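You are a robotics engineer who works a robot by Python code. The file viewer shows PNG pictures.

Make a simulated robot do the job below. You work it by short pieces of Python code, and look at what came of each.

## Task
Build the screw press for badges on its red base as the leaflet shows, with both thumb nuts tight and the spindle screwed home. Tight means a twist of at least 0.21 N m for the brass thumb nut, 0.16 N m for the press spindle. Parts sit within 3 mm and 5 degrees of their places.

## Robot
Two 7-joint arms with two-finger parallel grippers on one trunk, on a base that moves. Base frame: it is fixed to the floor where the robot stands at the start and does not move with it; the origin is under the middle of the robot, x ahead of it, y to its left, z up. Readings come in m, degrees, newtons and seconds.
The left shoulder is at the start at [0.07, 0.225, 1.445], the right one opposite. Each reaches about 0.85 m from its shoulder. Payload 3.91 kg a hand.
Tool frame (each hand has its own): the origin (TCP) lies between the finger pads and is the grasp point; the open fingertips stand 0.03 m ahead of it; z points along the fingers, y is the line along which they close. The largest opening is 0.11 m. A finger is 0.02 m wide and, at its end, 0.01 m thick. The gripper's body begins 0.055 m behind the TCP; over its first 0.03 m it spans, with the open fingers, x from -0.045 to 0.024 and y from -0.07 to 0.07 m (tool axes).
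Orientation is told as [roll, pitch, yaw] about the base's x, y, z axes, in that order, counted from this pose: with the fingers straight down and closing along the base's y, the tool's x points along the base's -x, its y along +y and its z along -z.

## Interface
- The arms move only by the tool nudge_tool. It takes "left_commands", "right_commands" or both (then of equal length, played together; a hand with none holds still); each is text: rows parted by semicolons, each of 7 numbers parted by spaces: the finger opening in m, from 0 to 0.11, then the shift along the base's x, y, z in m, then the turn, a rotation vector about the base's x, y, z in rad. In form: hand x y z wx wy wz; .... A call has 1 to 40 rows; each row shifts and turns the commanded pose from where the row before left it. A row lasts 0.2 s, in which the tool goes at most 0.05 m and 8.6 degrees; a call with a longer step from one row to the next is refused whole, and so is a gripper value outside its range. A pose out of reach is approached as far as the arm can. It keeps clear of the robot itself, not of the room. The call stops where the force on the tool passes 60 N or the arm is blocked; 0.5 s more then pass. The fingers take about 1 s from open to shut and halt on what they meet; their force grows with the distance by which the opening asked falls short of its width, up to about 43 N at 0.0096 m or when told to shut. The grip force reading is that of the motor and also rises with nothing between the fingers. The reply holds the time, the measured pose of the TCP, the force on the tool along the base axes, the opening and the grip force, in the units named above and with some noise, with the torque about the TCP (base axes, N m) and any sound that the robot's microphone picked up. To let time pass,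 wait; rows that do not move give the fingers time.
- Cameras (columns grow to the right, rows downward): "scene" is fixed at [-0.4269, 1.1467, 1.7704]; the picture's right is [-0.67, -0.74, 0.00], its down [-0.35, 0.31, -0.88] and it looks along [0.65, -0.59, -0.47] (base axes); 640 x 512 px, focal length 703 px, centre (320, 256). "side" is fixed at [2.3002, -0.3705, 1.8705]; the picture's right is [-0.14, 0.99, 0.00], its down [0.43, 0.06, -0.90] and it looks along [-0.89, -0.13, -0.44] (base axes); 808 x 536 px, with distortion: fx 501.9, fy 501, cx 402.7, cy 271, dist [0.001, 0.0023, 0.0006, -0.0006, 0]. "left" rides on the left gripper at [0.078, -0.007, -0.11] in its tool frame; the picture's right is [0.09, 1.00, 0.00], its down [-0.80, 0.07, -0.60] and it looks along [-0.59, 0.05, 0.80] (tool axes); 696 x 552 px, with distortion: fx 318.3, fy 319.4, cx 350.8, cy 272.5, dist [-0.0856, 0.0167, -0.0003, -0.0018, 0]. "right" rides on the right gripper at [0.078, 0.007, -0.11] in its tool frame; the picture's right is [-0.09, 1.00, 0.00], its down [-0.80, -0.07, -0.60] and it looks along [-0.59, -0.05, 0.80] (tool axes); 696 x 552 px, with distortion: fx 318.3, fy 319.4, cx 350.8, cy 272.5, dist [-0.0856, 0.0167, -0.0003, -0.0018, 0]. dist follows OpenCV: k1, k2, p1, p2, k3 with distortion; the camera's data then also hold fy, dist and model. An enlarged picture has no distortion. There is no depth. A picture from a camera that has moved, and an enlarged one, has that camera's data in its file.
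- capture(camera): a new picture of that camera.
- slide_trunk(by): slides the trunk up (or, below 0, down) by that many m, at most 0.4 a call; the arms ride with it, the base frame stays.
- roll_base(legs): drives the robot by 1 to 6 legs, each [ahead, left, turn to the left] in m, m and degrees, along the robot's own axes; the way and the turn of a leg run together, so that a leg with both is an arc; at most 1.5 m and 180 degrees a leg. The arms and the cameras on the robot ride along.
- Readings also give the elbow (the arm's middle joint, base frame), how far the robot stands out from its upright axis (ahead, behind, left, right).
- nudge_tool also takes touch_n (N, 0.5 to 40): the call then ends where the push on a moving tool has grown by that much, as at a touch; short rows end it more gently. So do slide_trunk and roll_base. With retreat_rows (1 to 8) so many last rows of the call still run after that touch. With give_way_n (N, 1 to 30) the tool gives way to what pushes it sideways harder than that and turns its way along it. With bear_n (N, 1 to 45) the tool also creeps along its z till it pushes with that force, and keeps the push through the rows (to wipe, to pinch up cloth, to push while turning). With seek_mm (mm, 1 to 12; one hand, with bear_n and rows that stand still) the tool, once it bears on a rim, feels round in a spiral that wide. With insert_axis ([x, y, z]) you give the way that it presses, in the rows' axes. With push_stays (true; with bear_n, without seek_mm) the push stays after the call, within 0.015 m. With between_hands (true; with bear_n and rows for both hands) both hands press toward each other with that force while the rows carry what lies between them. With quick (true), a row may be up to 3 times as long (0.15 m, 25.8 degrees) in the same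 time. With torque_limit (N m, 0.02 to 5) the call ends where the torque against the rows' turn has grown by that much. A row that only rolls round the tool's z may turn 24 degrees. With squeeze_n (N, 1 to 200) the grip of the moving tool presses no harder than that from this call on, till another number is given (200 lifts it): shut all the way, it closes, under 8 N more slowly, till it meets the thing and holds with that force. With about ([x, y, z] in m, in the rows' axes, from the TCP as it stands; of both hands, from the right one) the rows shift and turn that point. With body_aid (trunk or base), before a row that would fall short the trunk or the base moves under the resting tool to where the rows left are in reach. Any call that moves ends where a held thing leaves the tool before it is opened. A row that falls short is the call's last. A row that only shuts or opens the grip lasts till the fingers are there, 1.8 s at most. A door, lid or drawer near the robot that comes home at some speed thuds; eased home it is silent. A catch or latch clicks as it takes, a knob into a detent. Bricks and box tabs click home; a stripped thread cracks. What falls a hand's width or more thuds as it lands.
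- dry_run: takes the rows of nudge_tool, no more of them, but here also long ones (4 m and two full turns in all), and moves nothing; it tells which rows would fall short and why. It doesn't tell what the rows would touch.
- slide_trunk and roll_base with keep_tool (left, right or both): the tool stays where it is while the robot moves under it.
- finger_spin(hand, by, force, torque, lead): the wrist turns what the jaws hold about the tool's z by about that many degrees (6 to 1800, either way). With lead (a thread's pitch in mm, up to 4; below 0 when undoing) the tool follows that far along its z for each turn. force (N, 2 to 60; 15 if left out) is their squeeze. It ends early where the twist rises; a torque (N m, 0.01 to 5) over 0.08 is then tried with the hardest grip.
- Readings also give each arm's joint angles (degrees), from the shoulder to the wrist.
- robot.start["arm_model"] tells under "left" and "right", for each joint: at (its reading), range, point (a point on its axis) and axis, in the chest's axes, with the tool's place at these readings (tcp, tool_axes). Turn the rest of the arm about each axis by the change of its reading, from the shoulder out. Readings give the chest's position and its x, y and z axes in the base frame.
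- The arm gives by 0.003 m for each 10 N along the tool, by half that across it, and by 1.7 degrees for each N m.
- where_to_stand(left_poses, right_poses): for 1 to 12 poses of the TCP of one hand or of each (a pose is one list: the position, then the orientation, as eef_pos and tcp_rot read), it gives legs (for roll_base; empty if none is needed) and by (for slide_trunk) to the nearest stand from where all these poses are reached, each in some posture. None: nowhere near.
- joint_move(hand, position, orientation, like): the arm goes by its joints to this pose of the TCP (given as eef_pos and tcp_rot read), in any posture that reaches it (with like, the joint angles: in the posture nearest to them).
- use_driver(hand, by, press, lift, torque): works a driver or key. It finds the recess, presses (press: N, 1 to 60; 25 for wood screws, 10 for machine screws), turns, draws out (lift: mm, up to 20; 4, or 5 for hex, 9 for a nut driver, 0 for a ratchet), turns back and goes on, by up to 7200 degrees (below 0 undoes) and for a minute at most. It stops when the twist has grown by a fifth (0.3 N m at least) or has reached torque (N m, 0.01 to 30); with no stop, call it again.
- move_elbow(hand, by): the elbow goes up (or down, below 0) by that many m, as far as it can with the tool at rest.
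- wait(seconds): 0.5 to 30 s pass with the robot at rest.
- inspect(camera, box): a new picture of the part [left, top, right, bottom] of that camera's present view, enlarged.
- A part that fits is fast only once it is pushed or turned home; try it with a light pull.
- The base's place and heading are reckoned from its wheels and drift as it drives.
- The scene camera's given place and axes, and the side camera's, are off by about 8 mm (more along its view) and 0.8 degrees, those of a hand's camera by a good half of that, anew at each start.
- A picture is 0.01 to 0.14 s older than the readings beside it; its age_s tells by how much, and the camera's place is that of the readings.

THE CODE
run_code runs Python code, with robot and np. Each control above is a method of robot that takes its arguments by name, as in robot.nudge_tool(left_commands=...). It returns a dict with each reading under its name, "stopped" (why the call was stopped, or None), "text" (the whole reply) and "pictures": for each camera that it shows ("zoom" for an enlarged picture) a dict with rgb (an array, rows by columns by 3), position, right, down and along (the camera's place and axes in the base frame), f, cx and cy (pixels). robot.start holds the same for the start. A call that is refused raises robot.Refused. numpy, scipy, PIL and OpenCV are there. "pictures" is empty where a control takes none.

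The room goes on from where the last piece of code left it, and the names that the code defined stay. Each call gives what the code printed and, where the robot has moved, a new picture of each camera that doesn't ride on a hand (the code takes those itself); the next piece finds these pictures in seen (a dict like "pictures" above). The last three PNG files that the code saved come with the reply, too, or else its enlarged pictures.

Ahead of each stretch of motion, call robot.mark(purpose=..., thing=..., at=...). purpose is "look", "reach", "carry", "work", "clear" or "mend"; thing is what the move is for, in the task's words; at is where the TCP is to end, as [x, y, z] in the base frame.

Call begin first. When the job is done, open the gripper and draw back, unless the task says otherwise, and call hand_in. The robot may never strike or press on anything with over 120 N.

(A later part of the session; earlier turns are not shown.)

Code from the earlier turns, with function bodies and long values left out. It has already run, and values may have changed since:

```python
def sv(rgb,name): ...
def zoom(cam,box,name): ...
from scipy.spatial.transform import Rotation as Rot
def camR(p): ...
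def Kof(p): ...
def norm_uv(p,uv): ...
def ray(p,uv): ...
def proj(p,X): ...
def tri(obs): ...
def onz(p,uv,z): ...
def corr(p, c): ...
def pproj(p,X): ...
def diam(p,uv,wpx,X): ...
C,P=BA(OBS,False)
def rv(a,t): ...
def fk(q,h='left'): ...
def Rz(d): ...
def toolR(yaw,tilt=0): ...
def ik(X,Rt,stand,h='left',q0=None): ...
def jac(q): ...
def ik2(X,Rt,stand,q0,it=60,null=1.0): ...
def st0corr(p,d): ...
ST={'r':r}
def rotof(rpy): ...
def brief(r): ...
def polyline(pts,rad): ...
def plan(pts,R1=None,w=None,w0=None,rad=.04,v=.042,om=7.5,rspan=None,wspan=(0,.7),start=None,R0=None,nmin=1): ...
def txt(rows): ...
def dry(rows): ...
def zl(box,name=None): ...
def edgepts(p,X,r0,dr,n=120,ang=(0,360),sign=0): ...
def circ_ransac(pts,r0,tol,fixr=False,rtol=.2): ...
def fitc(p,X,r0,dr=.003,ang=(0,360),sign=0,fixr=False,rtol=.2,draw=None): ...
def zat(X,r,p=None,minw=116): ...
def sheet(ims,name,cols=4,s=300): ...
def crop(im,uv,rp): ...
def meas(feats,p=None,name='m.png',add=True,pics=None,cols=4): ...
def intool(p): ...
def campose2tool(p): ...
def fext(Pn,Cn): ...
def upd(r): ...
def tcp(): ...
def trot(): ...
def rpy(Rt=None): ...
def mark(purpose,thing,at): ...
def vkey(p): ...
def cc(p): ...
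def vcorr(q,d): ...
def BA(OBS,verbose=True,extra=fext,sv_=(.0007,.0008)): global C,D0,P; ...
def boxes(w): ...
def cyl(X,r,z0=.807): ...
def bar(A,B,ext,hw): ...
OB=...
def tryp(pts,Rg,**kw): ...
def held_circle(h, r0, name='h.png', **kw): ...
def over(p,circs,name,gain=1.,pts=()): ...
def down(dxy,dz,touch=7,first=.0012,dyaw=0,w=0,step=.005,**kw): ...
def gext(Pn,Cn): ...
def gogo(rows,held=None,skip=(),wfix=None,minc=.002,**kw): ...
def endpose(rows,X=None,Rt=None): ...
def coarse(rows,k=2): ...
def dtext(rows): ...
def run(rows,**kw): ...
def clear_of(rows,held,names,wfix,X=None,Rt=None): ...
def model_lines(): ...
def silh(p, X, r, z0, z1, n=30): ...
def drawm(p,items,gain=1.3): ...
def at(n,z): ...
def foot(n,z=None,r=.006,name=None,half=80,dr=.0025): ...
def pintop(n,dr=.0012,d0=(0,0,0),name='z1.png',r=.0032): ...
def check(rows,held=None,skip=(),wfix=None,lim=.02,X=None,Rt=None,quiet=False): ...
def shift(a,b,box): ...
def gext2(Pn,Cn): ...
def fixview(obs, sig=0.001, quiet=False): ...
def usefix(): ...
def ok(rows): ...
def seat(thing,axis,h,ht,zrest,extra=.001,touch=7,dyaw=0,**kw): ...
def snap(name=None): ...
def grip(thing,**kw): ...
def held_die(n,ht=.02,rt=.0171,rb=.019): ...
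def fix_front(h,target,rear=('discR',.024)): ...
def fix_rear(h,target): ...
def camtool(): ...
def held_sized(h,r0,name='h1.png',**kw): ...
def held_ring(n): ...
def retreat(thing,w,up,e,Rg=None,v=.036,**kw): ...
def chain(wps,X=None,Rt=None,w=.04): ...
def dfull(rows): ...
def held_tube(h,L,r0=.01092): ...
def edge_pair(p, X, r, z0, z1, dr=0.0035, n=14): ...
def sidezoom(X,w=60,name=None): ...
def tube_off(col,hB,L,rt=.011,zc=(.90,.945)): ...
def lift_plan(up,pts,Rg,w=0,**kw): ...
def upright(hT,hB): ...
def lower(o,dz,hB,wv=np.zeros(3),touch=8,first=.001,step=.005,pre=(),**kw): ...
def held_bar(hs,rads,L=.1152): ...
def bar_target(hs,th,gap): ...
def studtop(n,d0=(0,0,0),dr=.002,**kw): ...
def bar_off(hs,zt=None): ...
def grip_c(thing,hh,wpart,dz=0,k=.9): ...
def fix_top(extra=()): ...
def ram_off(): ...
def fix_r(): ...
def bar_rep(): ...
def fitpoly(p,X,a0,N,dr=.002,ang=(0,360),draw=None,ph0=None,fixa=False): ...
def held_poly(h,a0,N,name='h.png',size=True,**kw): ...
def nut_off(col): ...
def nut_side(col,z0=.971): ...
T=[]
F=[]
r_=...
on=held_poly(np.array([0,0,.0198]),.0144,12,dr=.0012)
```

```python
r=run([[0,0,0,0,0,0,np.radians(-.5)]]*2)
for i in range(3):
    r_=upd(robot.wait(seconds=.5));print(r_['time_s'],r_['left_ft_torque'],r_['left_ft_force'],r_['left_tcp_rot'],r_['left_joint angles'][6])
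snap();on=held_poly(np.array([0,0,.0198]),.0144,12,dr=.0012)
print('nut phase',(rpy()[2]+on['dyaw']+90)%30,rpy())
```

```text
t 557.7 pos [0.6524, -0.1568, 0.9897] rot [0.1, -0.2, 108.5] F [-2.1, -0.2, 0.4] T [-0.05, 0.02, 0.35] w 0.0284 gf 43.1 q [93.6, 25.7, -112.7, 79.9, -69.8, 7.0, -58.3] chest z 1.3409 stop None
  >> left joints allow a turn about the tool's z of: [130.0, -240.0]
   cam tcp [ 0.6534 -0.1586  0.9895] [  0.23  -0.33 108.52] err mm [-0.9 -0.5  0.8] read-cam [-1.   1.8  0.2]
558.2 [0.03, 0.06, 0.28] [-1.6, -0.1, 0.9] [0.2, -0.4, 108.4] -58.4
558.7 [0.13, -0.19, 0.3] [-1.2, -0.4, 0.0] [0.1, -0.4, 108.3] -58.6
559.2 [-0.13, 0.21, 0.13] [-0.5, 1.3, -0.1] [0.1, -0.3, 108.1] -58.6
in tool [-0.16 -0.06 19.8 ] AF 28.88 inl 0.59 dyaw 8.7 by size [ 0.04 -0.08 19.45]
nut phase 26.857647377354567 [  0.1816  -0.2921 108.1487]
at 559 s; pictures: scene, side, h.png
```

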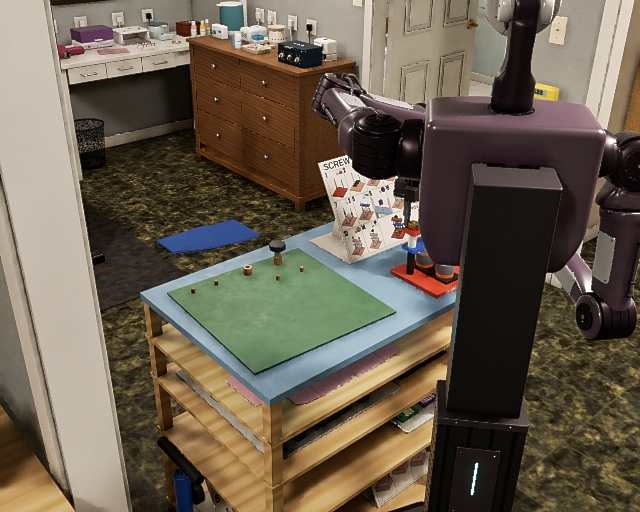

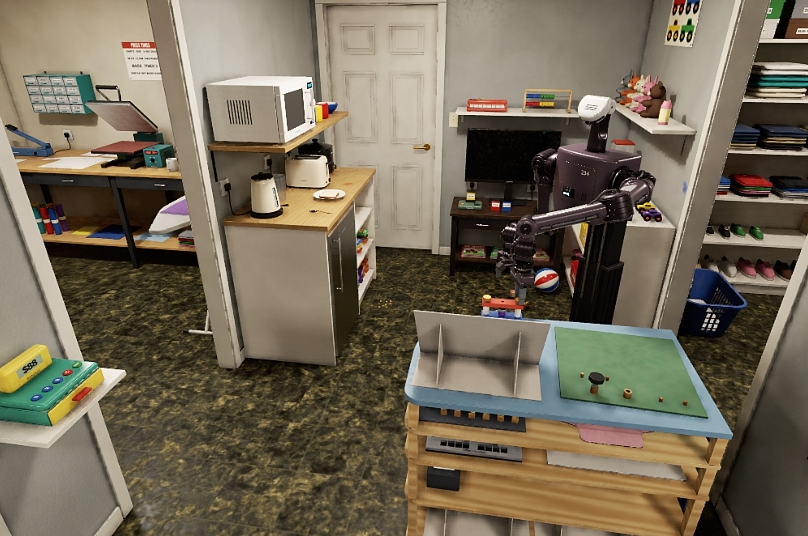

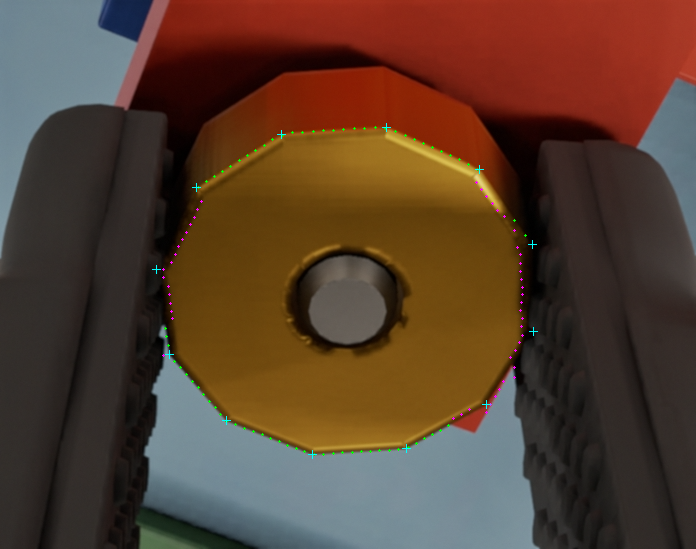

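```python
OB['nutL']=cyl(np.r_[P['colL'][:2],.9694],.015,.955)
X=tcp();e=X+[0,0,.02]
mark('clear','brass thumb nut',e)
r=run([[.044,0,0,0,0,0,0],[.044,0,0,.009,0,0,0],[.044,0,0,.011,0,0,0]])
tg=np.r_[P['colR'][:2],1.008]+[0,-.0007,0]
rows=plan([(tcp()+tg)/2+[0,0,.006],tg],toolR(119),w=.044,rad=.04,v=.035)
mark('reach','brass thumb nut',tg-[0,0,.018])
r=gogo(rows)
z=zat(np.r_[P['colR'][:2],.9694],.02);im=z['rgb'].copy();st=fitc(z,P['colR'],.00295,dr=.0025,draw=im,rtol=.1)
o2=fitpoly(z,np.r_[st['X'][:2],.9694],.0144,12,dr=.001,draw=im);print(o2,st['X'],st['r']);sv(im,'z1.png')
on=held_poly(trot().T@(o2['X']-tcp()),.0144,12,dr=.0008)
```

```text
t 560.6 pos [0.6531, -0.159, 1.0091] rot [0.2, -0.3, 108.1] F [0.0, -0.1, -0.4] T [0.01, -0.01, 0.01] w 0.0435 gf 0.0 q [95.6, 26.4, -111.7, 81.3, -71.8, 8.0, -58.3] chest z 1.3409 stop None
  >> left joints allow a turn about the tool's z of: [130.0, -230.0]
   cam tcp [ 0.653  -0.1589  1.0096] [  0.16  -0.36 108.21] err mm [-0.9  0.8  0.3] read-cam [ 0.1 -0.1 -0.5]
6 rows; near: nutR/tip 8mm@4, nutL/tip 10mm@0, colL/tip 13mm@1, colR/tip 13mm@4
every row is in reach
t 562.7 pos [0.6528, -0.2769, 1.0085] rot [-0.1, 0.3, 118.6] F [-0.1, -0.1, -0.7] T [-0.02, -0.01, 0.02] w 0.0435 gf 0.1 q [92.2, -1.6, -118.2, 39.8, -72.4, 22.4, -58.4] chest z 1.3369 stop None
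  >> left joints allow a turn about the tool's z of: [140.0, -240.0]
   cam tcp [ 0.6547 -0.2756  1.0088] [ -0.02   0.21 118.66] err mm [ 1.2 -0.1  0.8] read-cam [-1.9 -1.3 -0.3]
{'X': array([ 0.6529, -0.2732,  0.9694]), 'a': np.float64(0.014590742024887844), 'ph': np.float64(4.918946903485666), 'inl': np.float64(0.65)} [ 0.6528 -0.2731  0.9708] 0.0029918195060130424
in tool [-3.07  0.47 39.4 ] AF 29.22 inl 0.61 dyaw 6.4 by size [-1.95  0.36 37.3 ]
at 563 s; pictures: scene, side, z1.png, h.png
```

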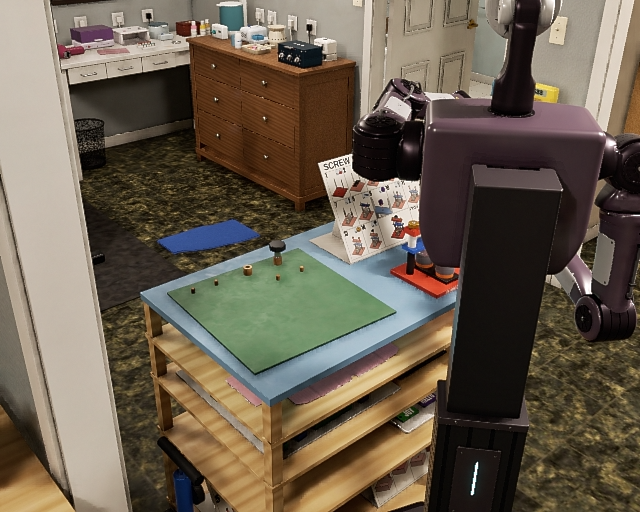

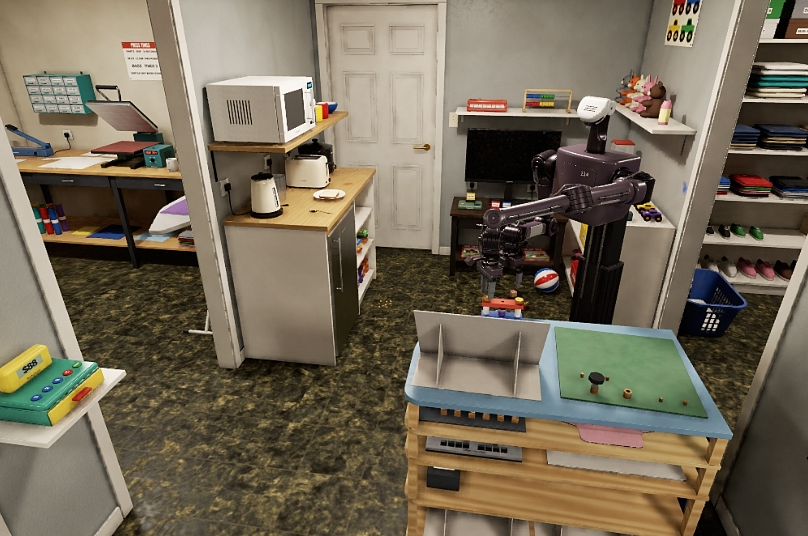

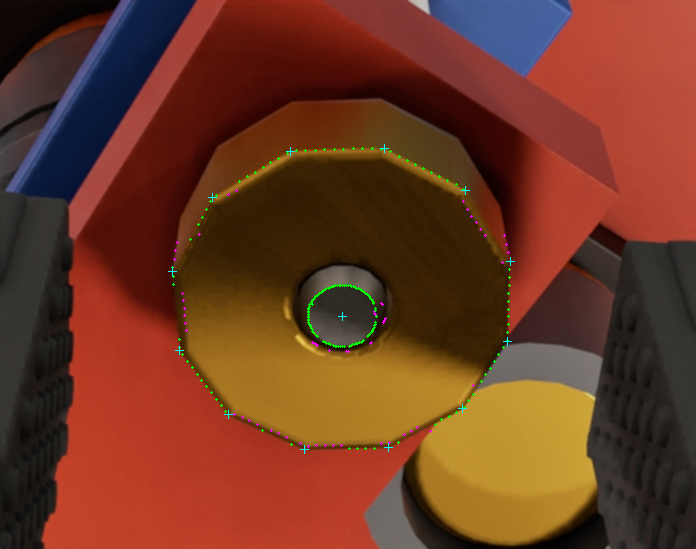

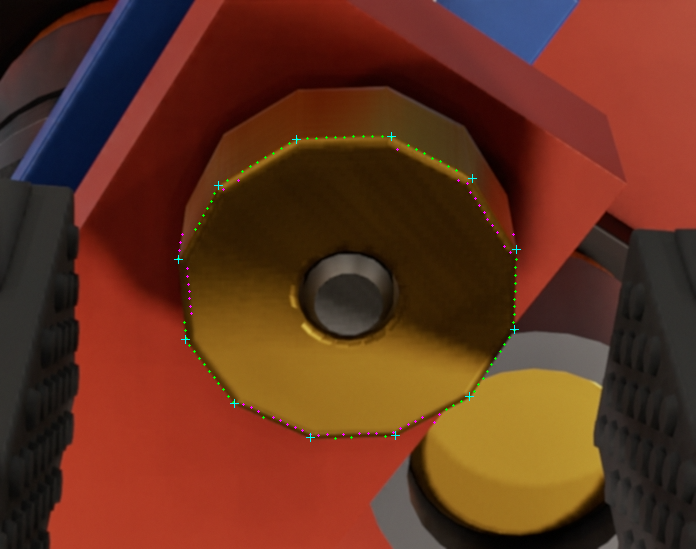

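```python
sh=trot()@np.array([-.0021,.0004,.0177])
mark('reach','brass thumb nut',tcp()+sh)
r=run([[.040,sh[0],sh[1],sh[2]*.55,0,0,0],[.038,0,0,sh[2]*.45,0,0,0],[0,0,0,0,0,0,0]])
on=held_poly(np.array([0,0,.0198]),.0144,12,dr=.002);ph0=(rpy()[2]+on['dyaw']+90)%30;print('nut phase',ph0)
mark('work','brass thumb nut',tcp())
y0=rpy()[2]
r=run([[0,0,0,0,0,0,np.radians(-.55)]]*2)
for i in range(2):
    r_=upd(robot.wait(seconds=.5));print(r_['time_s'],r_['left_ft_torque'],r_['left_ft_force'],r_['left_tcp_rot'],r_['left_joint angles'][6])
snap();on=held_poly(on['h'],.0144,12,dr=.0012)
print('nut phase',(rpy()[2]+on['dyaw']+90)%30,y0,rpy())
```

```text
t 564.2 pos [0.651, -0.2745, 0.991] rot [0.0, 0.1, 118.5] F [0.3, -0.1, 1.3] T [-0.05, 0.23, -0.02] w 0.0283 gf 43.1 q [90.4, -1.9, -118.7, 39.0, -71.1, 22.0, -58.5] chest z 1.3369 stop None
  >> left joints allow a turn about the tool's z of: [140.0, -250.0]
   cam tcp [ 0.6513 -0.2744  0.9907] [  0.07  -0.03 118.54] err mm [-2.  -0.5 -0.3] read-cam [-0.3 -0.1  0.3]
in tool [ 1.33 -0.15 19.8 ] AF 28.72 inl 0.59 dyaw 6.0 by size [ 1.11 -0.13 20.18]
nut phase 4.561337774057222
t 565.0 pos [0.6509, -0.2744, 0.9909] rot [-0.1, 0.3, 118.4] F [-0.7, 1.1, -0.1] T [-0.01, 0.07, 0.22] w 0.0283 gf 42.9 q [90.5, -1.6, -118.5, 39.6, -70.9, 21.5, -58.4] chest z 1.3368 stop None
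  >> left joints allow a turn about the tool's z of: [130.0, -250.0]
   cam tcp [ 0.6523 -0.2735  0.9903] [ -0.15   0.28 118.32] err mm [ 1.   0.9 -0.4] read-cam [-1.4 -0.9  0.6]
565.5 [-0.11, 0.23, 0.18] [-0.1, 1.4, 0.7] [0.0, 0.1, 118.1] -58.6
566.0 [0.01, 0.19, 0.13] [0.1, 0.6, -0.8] [0.0, 0.1, 118.0] -58.7
in tool [ 1.31 -0.15 19.8 ] AF 28.74 inl 0.55 dyaw 6.7 by size [ 1.17 -0.14 20.05]
nut phase 4.7435772102772376 118.53616626653579 [ -0.1789   0.2926 118.0659]
at 566 s; pictures: scene, side, h.png
```

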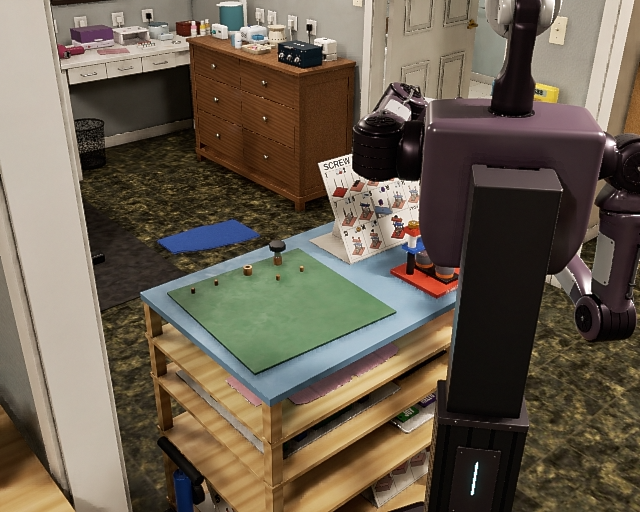

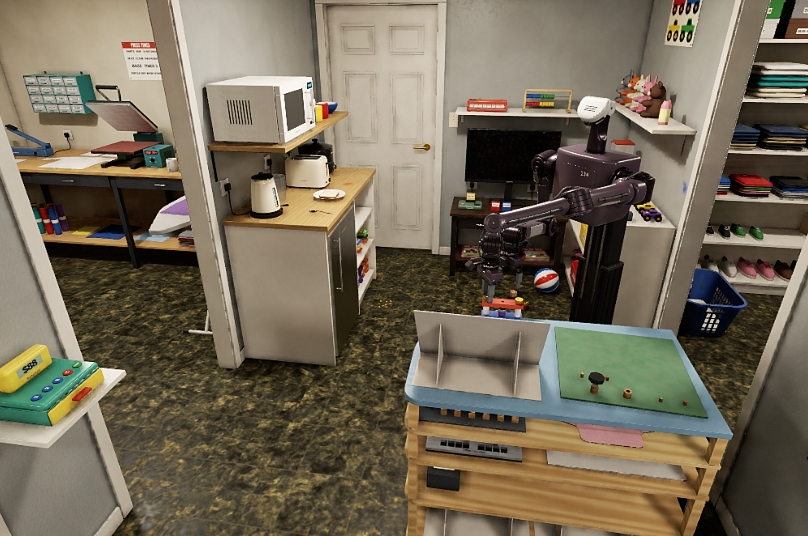

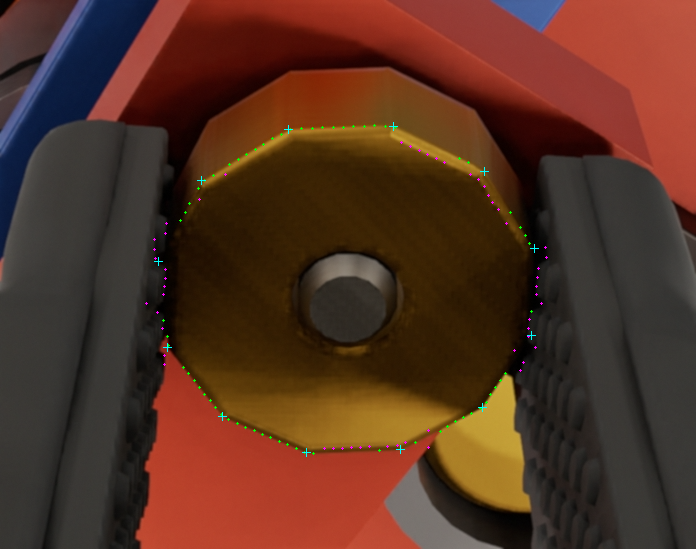

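```python
r=run([[0,0,0,0,0,0,np.radians(-.8)]])
for i in range(2):
    r_=upd(robot.wait(seconds=.5));print(r_['time_s'],r_['left_ft_torque'],r_['left_ft_force'],r_['left_tcp_rot'],r_['left_joint angles'][6])
snap();on=held_poly(on['h'],.0144,12,dr=.0012)
print('nut phase',(rpy()[2]+on['dyaw']+90)%30,rpy())
```

```text
t 566.4 pos [0.651, -0.2745, 0.9909] rot [0.0, 0.1, 117.6] F [-1.2, 0.2, 0.3] T [0.06, -0.13, 0.31] w 0.0283 gf 43.1 q [90.5, -1.7, -118.8, 39.4, -70.8, 21.9, -59.2] chest z 1.3369 stop None
  >> left joints allow a turn about the tool's z of: [130.0, -250.0]
   cam tcp [ 0.6523 -0.2751  0.9904] [ -0.     0.15 117.57] err mm [ 1.7 -1.7 -1.2] read-cam [-1.3  0.6  0.5]
566.9 [0.08, -0.03, 0.25] [-1.6, -0.1, 0.3] [0.0, 0.2, 117.3] -59.4
567.4 [0.17, -0.2, 0.16] [-0.8, -0.2, 0.7] [0.0, 0.2, 117.2] -59.5
in tool [ 1.32 -0.15 19.8 ] AF 28.72 inl 0.52 dyaw 6.8 by size [ 1.12 -0.13 20.15]
nut phase 3.976127369769017 [  0.0779   0.0363 117.1264]
at 567 s; pictures: scene, side, h.png
```

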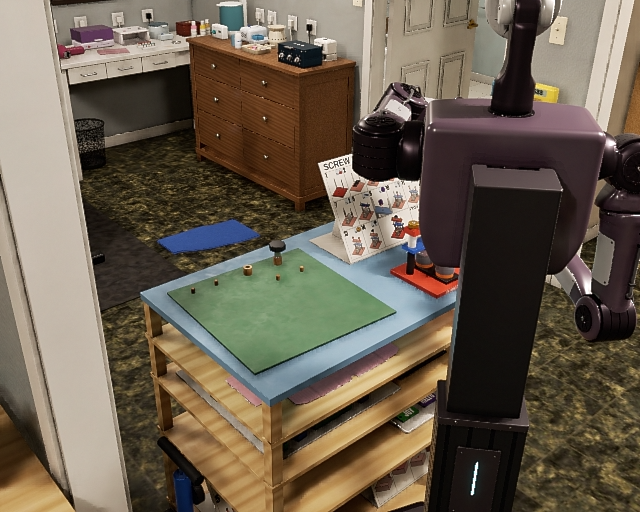

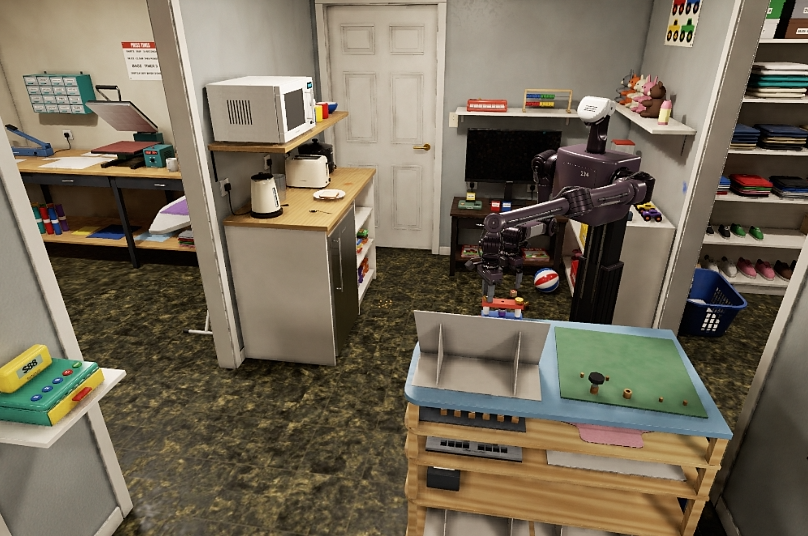

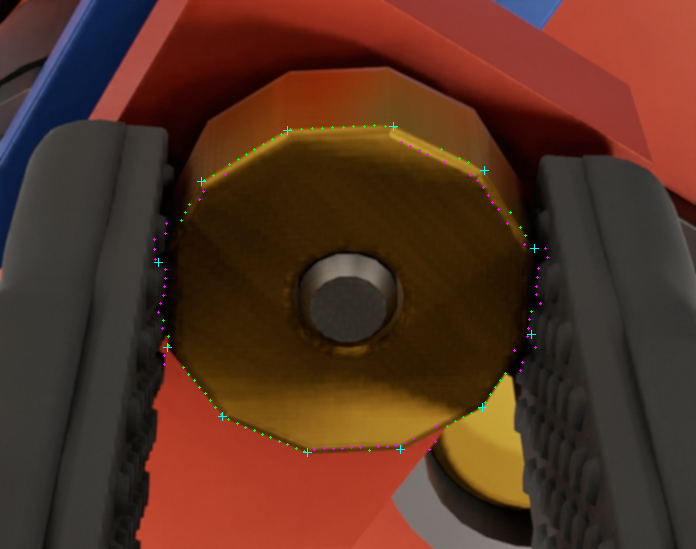

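```python
r=run([[0,0,0,0,0,0,np.radians(-.5)]]*16,torque_limit=.28)
on=held_poly(on['h'],.0144,12,dr=.0012)
print('nut phase',(rpy()[2]+on['dyaw']+90)%30,rpy())
```

```text
t 573.4 pos [0.6512, -0.2745, 0.9909] rot [-0.1, 0.0, 109.6] F [0.4, 0.2, 0.7] T [-0.04, 0.18, 0.35] w 0.0283 gf 43.2 q [91.1, -2.1, -120.8, 39.9, -69.7, 23.7, -65.9] chest z 1.3369 stop None
  >> left joints allow a turn about the tool's z of: [130.0, -260.0]
   cam tcp [ 0.6532 -0.2749  0.9901] [ -0.19  -0.05 109.65] err mm [ 0.9 -1.7 -1.4] read-cam [-2.   0.4  0.8]
in tool [ 1.2  -0.15 19.8 ] AF 28.72 inl 0.64 dyaw 8.9 by size [ 0.99 -0.13 20.16]
nut phase 28.557123612623116 [ -0.189   -0.0468 109.6512]
at 573 s; pictures: scene, side, h.png
```

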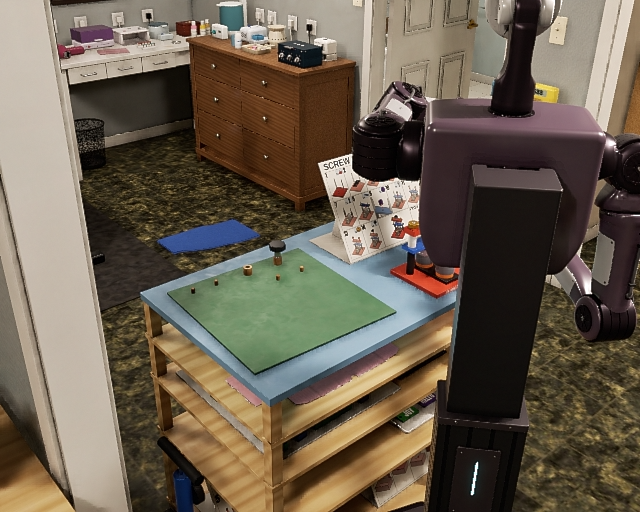

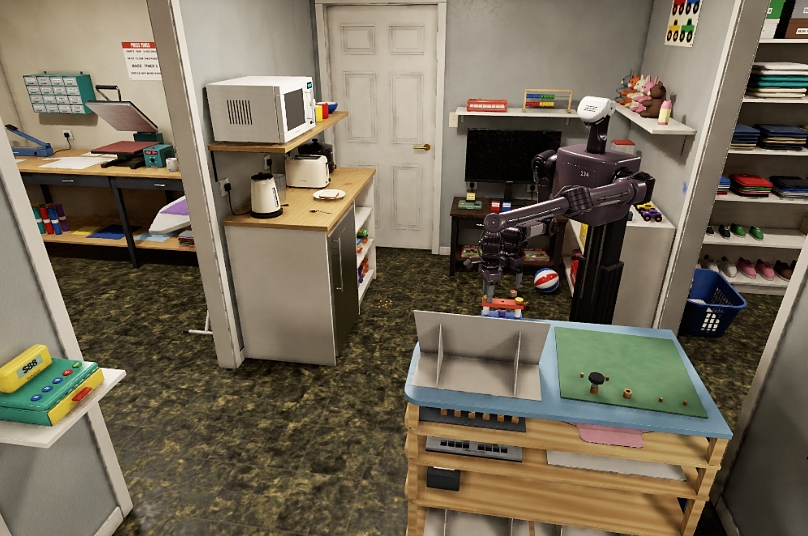

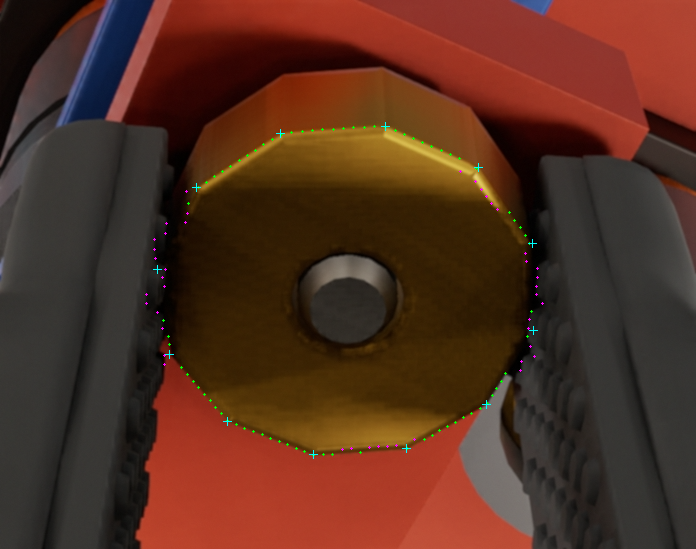

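```python
r_=upd(robot.wait(seconds=.5));print(r_['time_s'],r_['left_ft_torque'],r_['left_tcp_rot'])
s=sidezoom(np.r_[P['bush'][:2],.95],56)
im=drawm(s,[('c',P['colL'],.003),('c',P['colR'],.003),('c',P['redH'],.0055)]);sv(im,'z2.png')
for n,rr in (('colL',.00295),('redH',.0055)):
    o_=fitc(s,P[n],rr,dr=.0025,fixr=True);print(n,np.round((o_['X']-P[n])*1000,2),'inl %.2f'%o_['inl'])
zc_=robot.inspect(camera='scene',box=[375,208,481,298])['pictures']['zoom'];zc_['cam']='scene';zc_['st0']=True
sv(drawm(zc_,[('p',[P['cNL'],P['baseFL'],P['colL']])]),'z3.png')
s2=sidezoom(P['spin']-[0,0,.025],40);im=s2['rgb'].copy();o=fitpoly(s2,P['spin'],.0222,8,dr=.003);o=fitpoly(s2,o['X'],o['a'],8,dr=.002,draw=im);print(o);sv(im,'z1.png')
```

```text
573.9 [-0.14, 0.09, 0.3] [-0.1, 0.1, 109.4]
colL [-0.75  0.56  0.  ] inl 0.77
redH [0.52 0.4  0.  ] inl 0.86
{'X': array([0.94  , 0.0813, 0.8694]), 'a': np.float64(0.021996197412614136), 'ph': np.float64(19.301543120875525), 'inl': np.float64(0.48333333333333334)}
at 574 s; pictures: scene, side, z2.png, z3.png, z1.png
```

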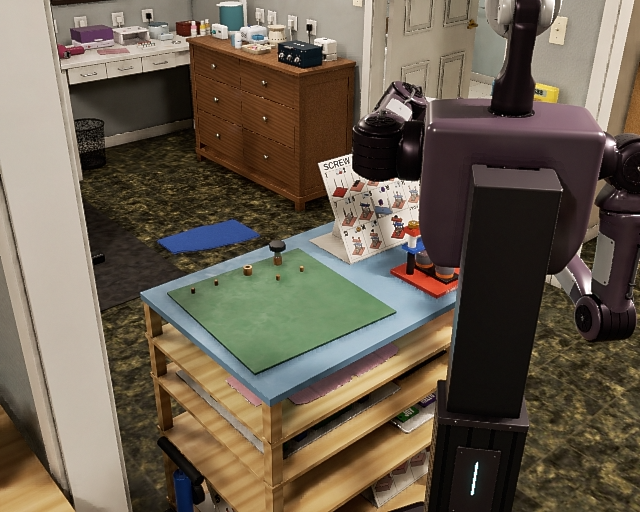

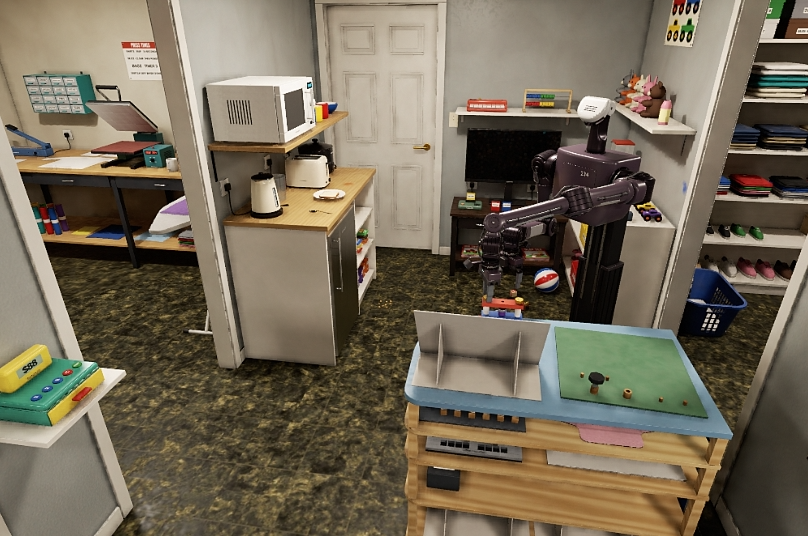

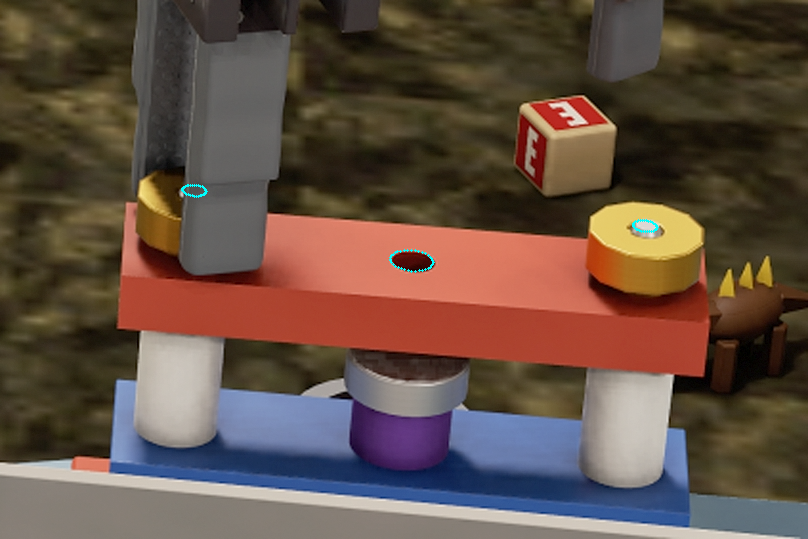

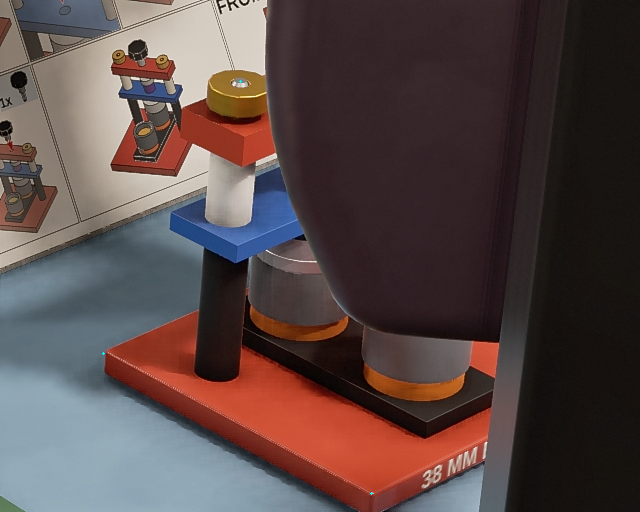

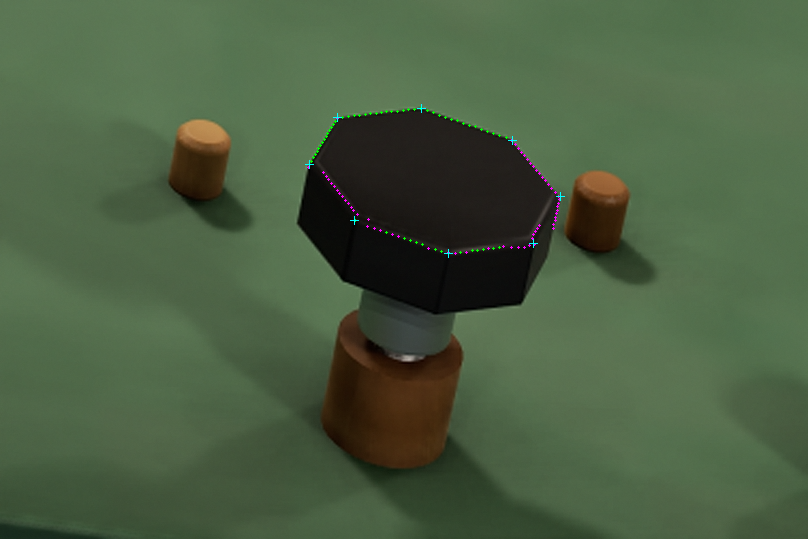

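```python
X=tcp();e=X+[0,0,.024]
mark('clear','brass thumb nut',e)
r=run([[.046,0,0,0,0,0,0],[.046,0,0,.010,0,0,0],[.046,0,0,.014,0,0,0]])
tg=P['spin']+[0,0,.0315+.014]
Rg=toolR(-115.7)
rows=plan([[0.695,-0.2,1.03],[0.76,-0.04,1.025],[0.915,0.07,0.965],tg+[0,0,.018],tg],Rg,w=.064,rad=.05,om=8.0,rspan=(0,4))
print(np.round(np.degrees(np.sum([r_[4:] for r_ in rows],0)),1))
mark('reach','press spindle',tg)
r=gogo(rows)
sv(ST['pic']['rgb'],'l.png')
z=zat(P['spin']-[0,0,.01],.036);im=z['rgb'].copy();o=fitpoly(z,P['spin'],.022,8,dr=.003);o=fitpoly(z,o['X'],o['a'],8,dr=.002,draw=im);print(o);sv(im,'z1.png')
```

```text
t 575.5 pos [0.6517, -0.2735, 1.0137] rot [-0.1, 0.1, 108.7] F [-0.9, -0.4, 0.5] T [-0.03, 0.01, -0.01] w 0.0457 gf 0.1 q [93.9, -0.8, -119.7, 42.6, -71.5, 23.9, -66.4] chest z 1.3369 stop None
  >> left joints allow a turn about the tool's z of: [130.0, -250.0]
   cam tcp [ 0.6529 -0.2746  1.0136] [ -0.09   0.11 108.78] err mm [-0.3  0.3 -0.5] read-cam [-1.2  1.1  0.1]
[ -0.1   0.2 135.5]
20 rows; near: spin/tip 16mm@19, nutR/tip 16mm@1, colR/tip 18mm@1
every row is in reach
t 580.6 pos [0.937, 0.0833, 0.9152] rot [0.1, 0.5, -115.9] F [0.2, -0.2, -0.5] T [-0.01, 0.02, -0.01] w 0.0635 gf 0.0 q [80.1, 45.5, -113.8, 38.5, -64.1, 18.4, 21.6] chest z 1.3362 stop None
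  >> left joints allow a turn about the tool's z of: [210.0, -170.0]
   cam tcp [0.9392 0.0817 0.9168] [   0.01    0.39 -115.74] err mm [-0.3  0.1  1.9] read-cam [-2.2  1.6 -1.6]
{'X': array([0.9403, 0.0812, 0.8694]), 'a': np.float64(0.023163827438857375), 'ph': np.float64(19.48394828329525), 'inl': np.float64(0.3333333333333333)}
at 581 s; pictures: scene, side, l.png, z1.png
```

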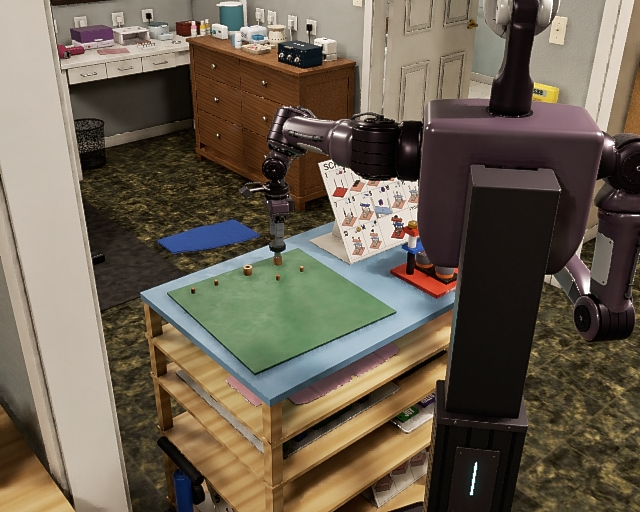

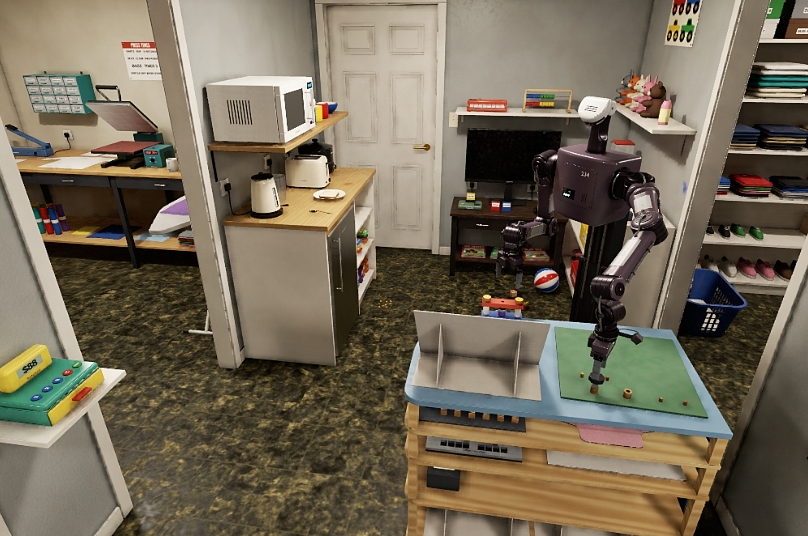

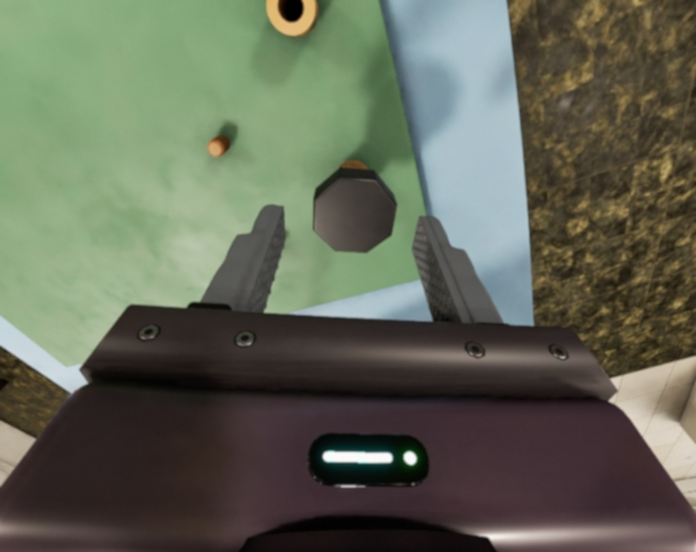

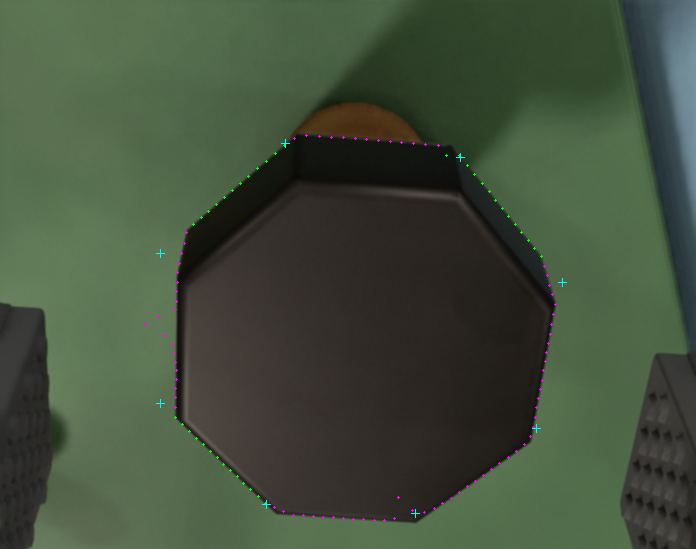

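```python
im=z['rgb'].copy();o=fitpoly(z,P['spin']+[0,-.001,0],.0215,8,dr=.003,ang=(145,345));o=fitpoly(z,o['X'],o['a'],8,dr=.0012,ang=(145,345),draw=im);print(o)
ot=fitpoly(z,o['X'],o['a'],8,dr=.0008,ang=(0,130),ph0=np.radians(o['ph']),fixa=True);print('near top',ot)
for th_ in (.012,.014,.016):
    ol=fitpoly(z,o['X']-[0,0,th_],o['a'],8,dr=.002,ang=(0,130),ph0=np.radians(o['ph']),fixa=True);print(th_,np.round((ol['X']-o['X'])*1000,2),ol['inl'])
sv(im,'z1.png')
s2=sidezoom(P['spin']-[0,0,.025],40)
th=np.radians(o['ph']+22.5+45*np.arange(8));ring=np.c_[np.cos(th),np.sin(th),0*th]*o['a']/np.cos(np.radians(22.5))
Xs=np.array([0.9400,0.0813,0.8694])
sv(drawm(s2,[('p',Xs+ring),('p',Xs+ring-[0,0,.014]),('c',Xs-[0,0,.037],.009),('c',np.r_[Xs[:2],.8282],.012),('c',np.r_[Xs[:2],.8062],.012)],1.6),'z2.png')
```

```text
{'X': array([0.94  , 0.0786, 0.8694]), 'a': np.float64(0.02202218568092975), 'ph': np.float64(19.43833927117488), 'inl': np.float64(0.95)}
near top {'X': array([0.9403, 0.0781, 0.8694]), 'a': np.float64(0.02202218568092975), 'ph': np.float64(19.521434661052183), 'inl': np.float64(0.575)}
0.012 [  0.26   0.82 -12.  ] 0.95
0.014 [  0.1    0.25 -14.  ] 0.95
0.016 [ -0.04  -0.28 -16.  ] 0.7333333333333333
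at 581 s; pictures: z1.png, z2.png
```

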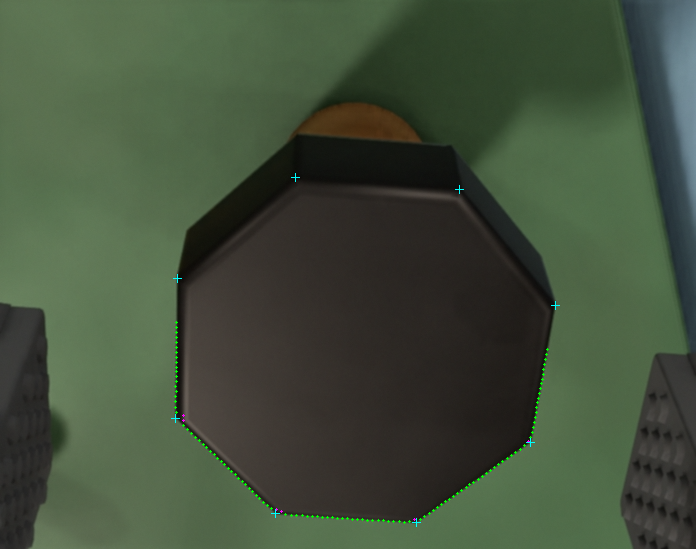

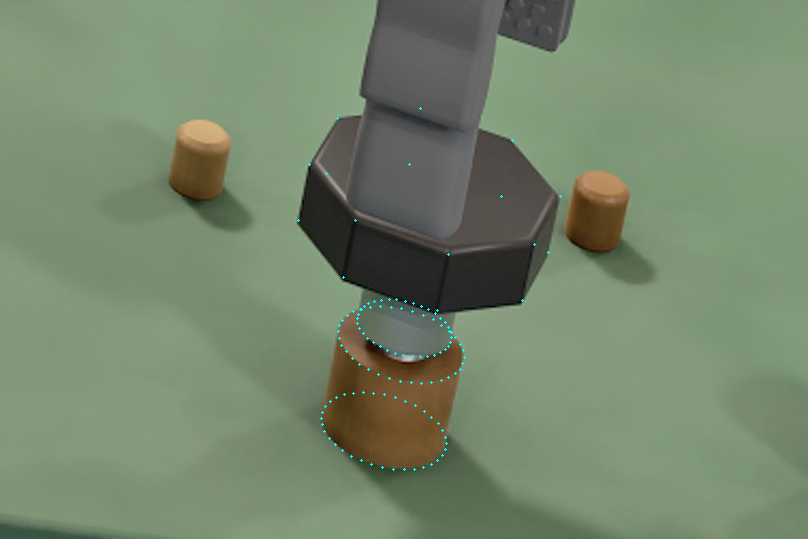

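```python
Xn=o['X'].copy();AS=.02205
tg=Xn+[0,0,.0195]
mark('reach','press spindle',tg)
d=tg-tcp();wv=Rot.from_matrix(toolR(o['ph']-135)@trot().T).as_rotvec();print(d,np.degrees(wv))
rows=[[.058,d[0],d[1],d[2]*.35,*wv],[.058,0,0,d[2]*.45,0,0,0],[.058,0,0,d[2]*.2,0,0,0]]
r=run(rows)
hh=trot().T@(Xn-tcp());print(hh*1000);on=held_poly(hh,AS,8,dr=.0025,ang=(-100,100));on=held_poly(on['h'],AS,8,dr=.001,ang=(-100,100))
```

```text
[ 0.0008 -0.003  -0.0279] [-0.3479  0.1756  0.1784]
t 581.7 pos [0.9399, 0.0791, 0.8874] rot [0.1, -0.4, -115.7] F [0.2, 0.2, 0.6] T [0.0, 0.05, 0.02] w 0.0579 gf 0.2 q [75.4, 40.7, -114.5, 30.4, -60.9, 22.4, 20.7] chest z 1.3362 stop None
  >> left joints allow a turn about the tool's z of: [210.0, -170.0]
   cam tcp [0.9398 0.0789 0.8868] [   0.12   -0.25 -115.69] err mm [-0.1  0.3 -2.1] read-cam [0.1 0.2 0.6]
[-0.148   0.2312 17.3573]
in tool [ 1.76 -0.45 17.36] AF 43.43 inl 0.98 dyaw 0.2 by size [ 0.63 -0.34 19.29]
in tool [ 1.77 -0.45 17.36] AF 43.43 inl 1.00 dyaw 0.2 by size [ 0.64 -0.34 19.28]
at 582 s; pictures: scene, side, h.png
```

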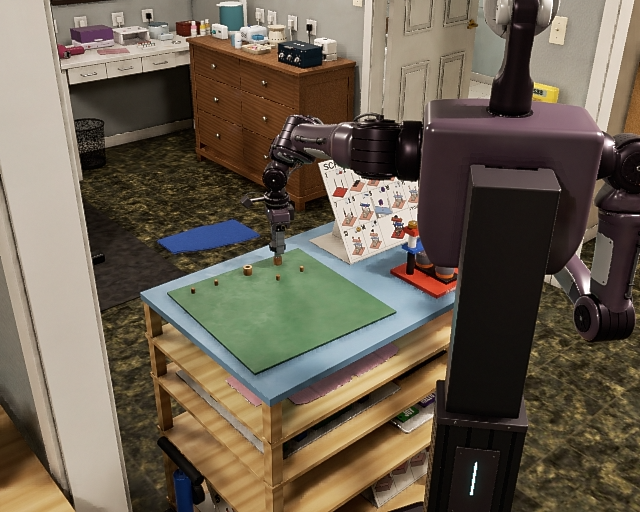

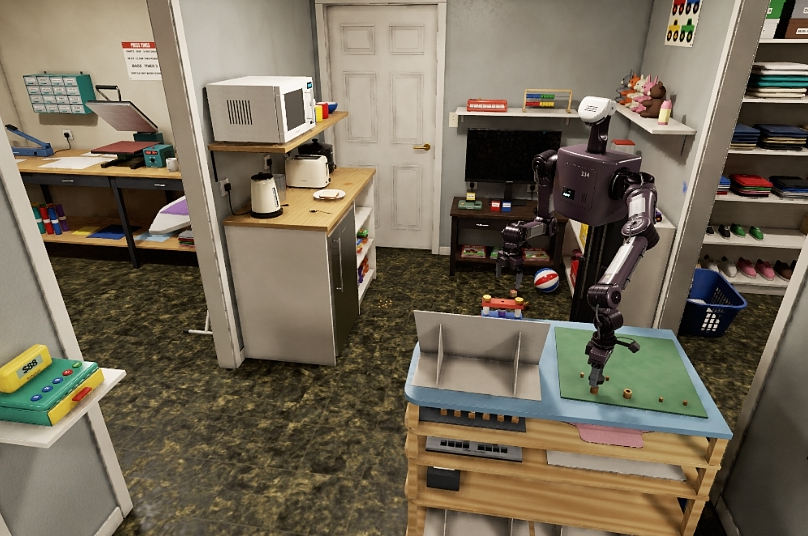

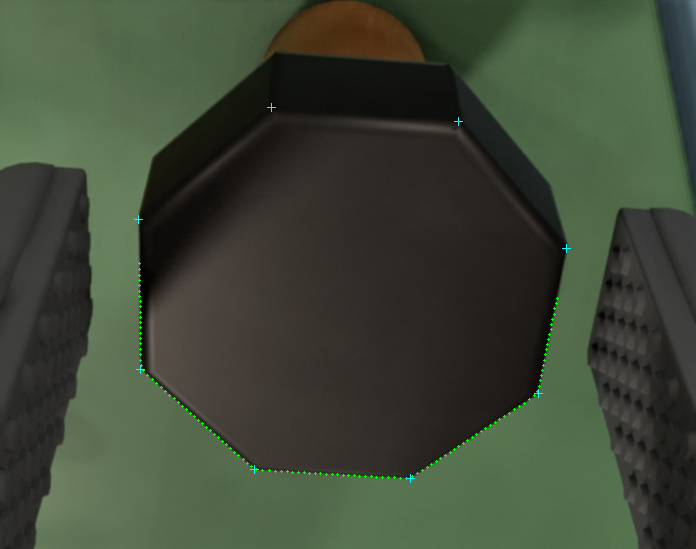

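```python
r=grip('press spindle')
on=held_poly(np.array([.0005,0,.0193]),AS,8,dr=.0012,ang=(-65,65),fixa=True)
ol=held_poly(on['h']+[0,0,.014],AS,8,dr=.0015,ang=(115,245),fixa=True,ph0=np.radians(on['ph']),name='h2.png')
```

```text
t 583.7 pos [0.9402, 0.0793, 0.8873] rot [-0.2, 0.0, -115.3] F [1.1, 0.2, -0.1] T [-0.03, -0.01, 0.0] w 0.046 gf 42.7 q [75.3, 40.2, -114.8, 29.6, -61.2, 22.6, 20.9] chest z 1.3362 stop None
  >> left joints allow a turn about the tool's z of: [210.0, -190.0]
   cam tcp [0.9401 0.079  0.8878] [  -0.03    0.03 -115.45] err mm [0.3 0.1 1. ] read-cam [ 0.1  0.3 -0.5]
in tool [ 0.21 -0.02 19.3 ] AF 44.10 inl 0.89 dyaw 0.0 by size [ 0.21 -0.02 19.3 ]
in tool [ 0.72 -0.02 33.3 ] AF 44.10 inl 0.71 dyaw -0.2 by size [ 0.72 -0.02 33.3 ]
at 584 s; pictures: scene, side, h.png, h2.png
```

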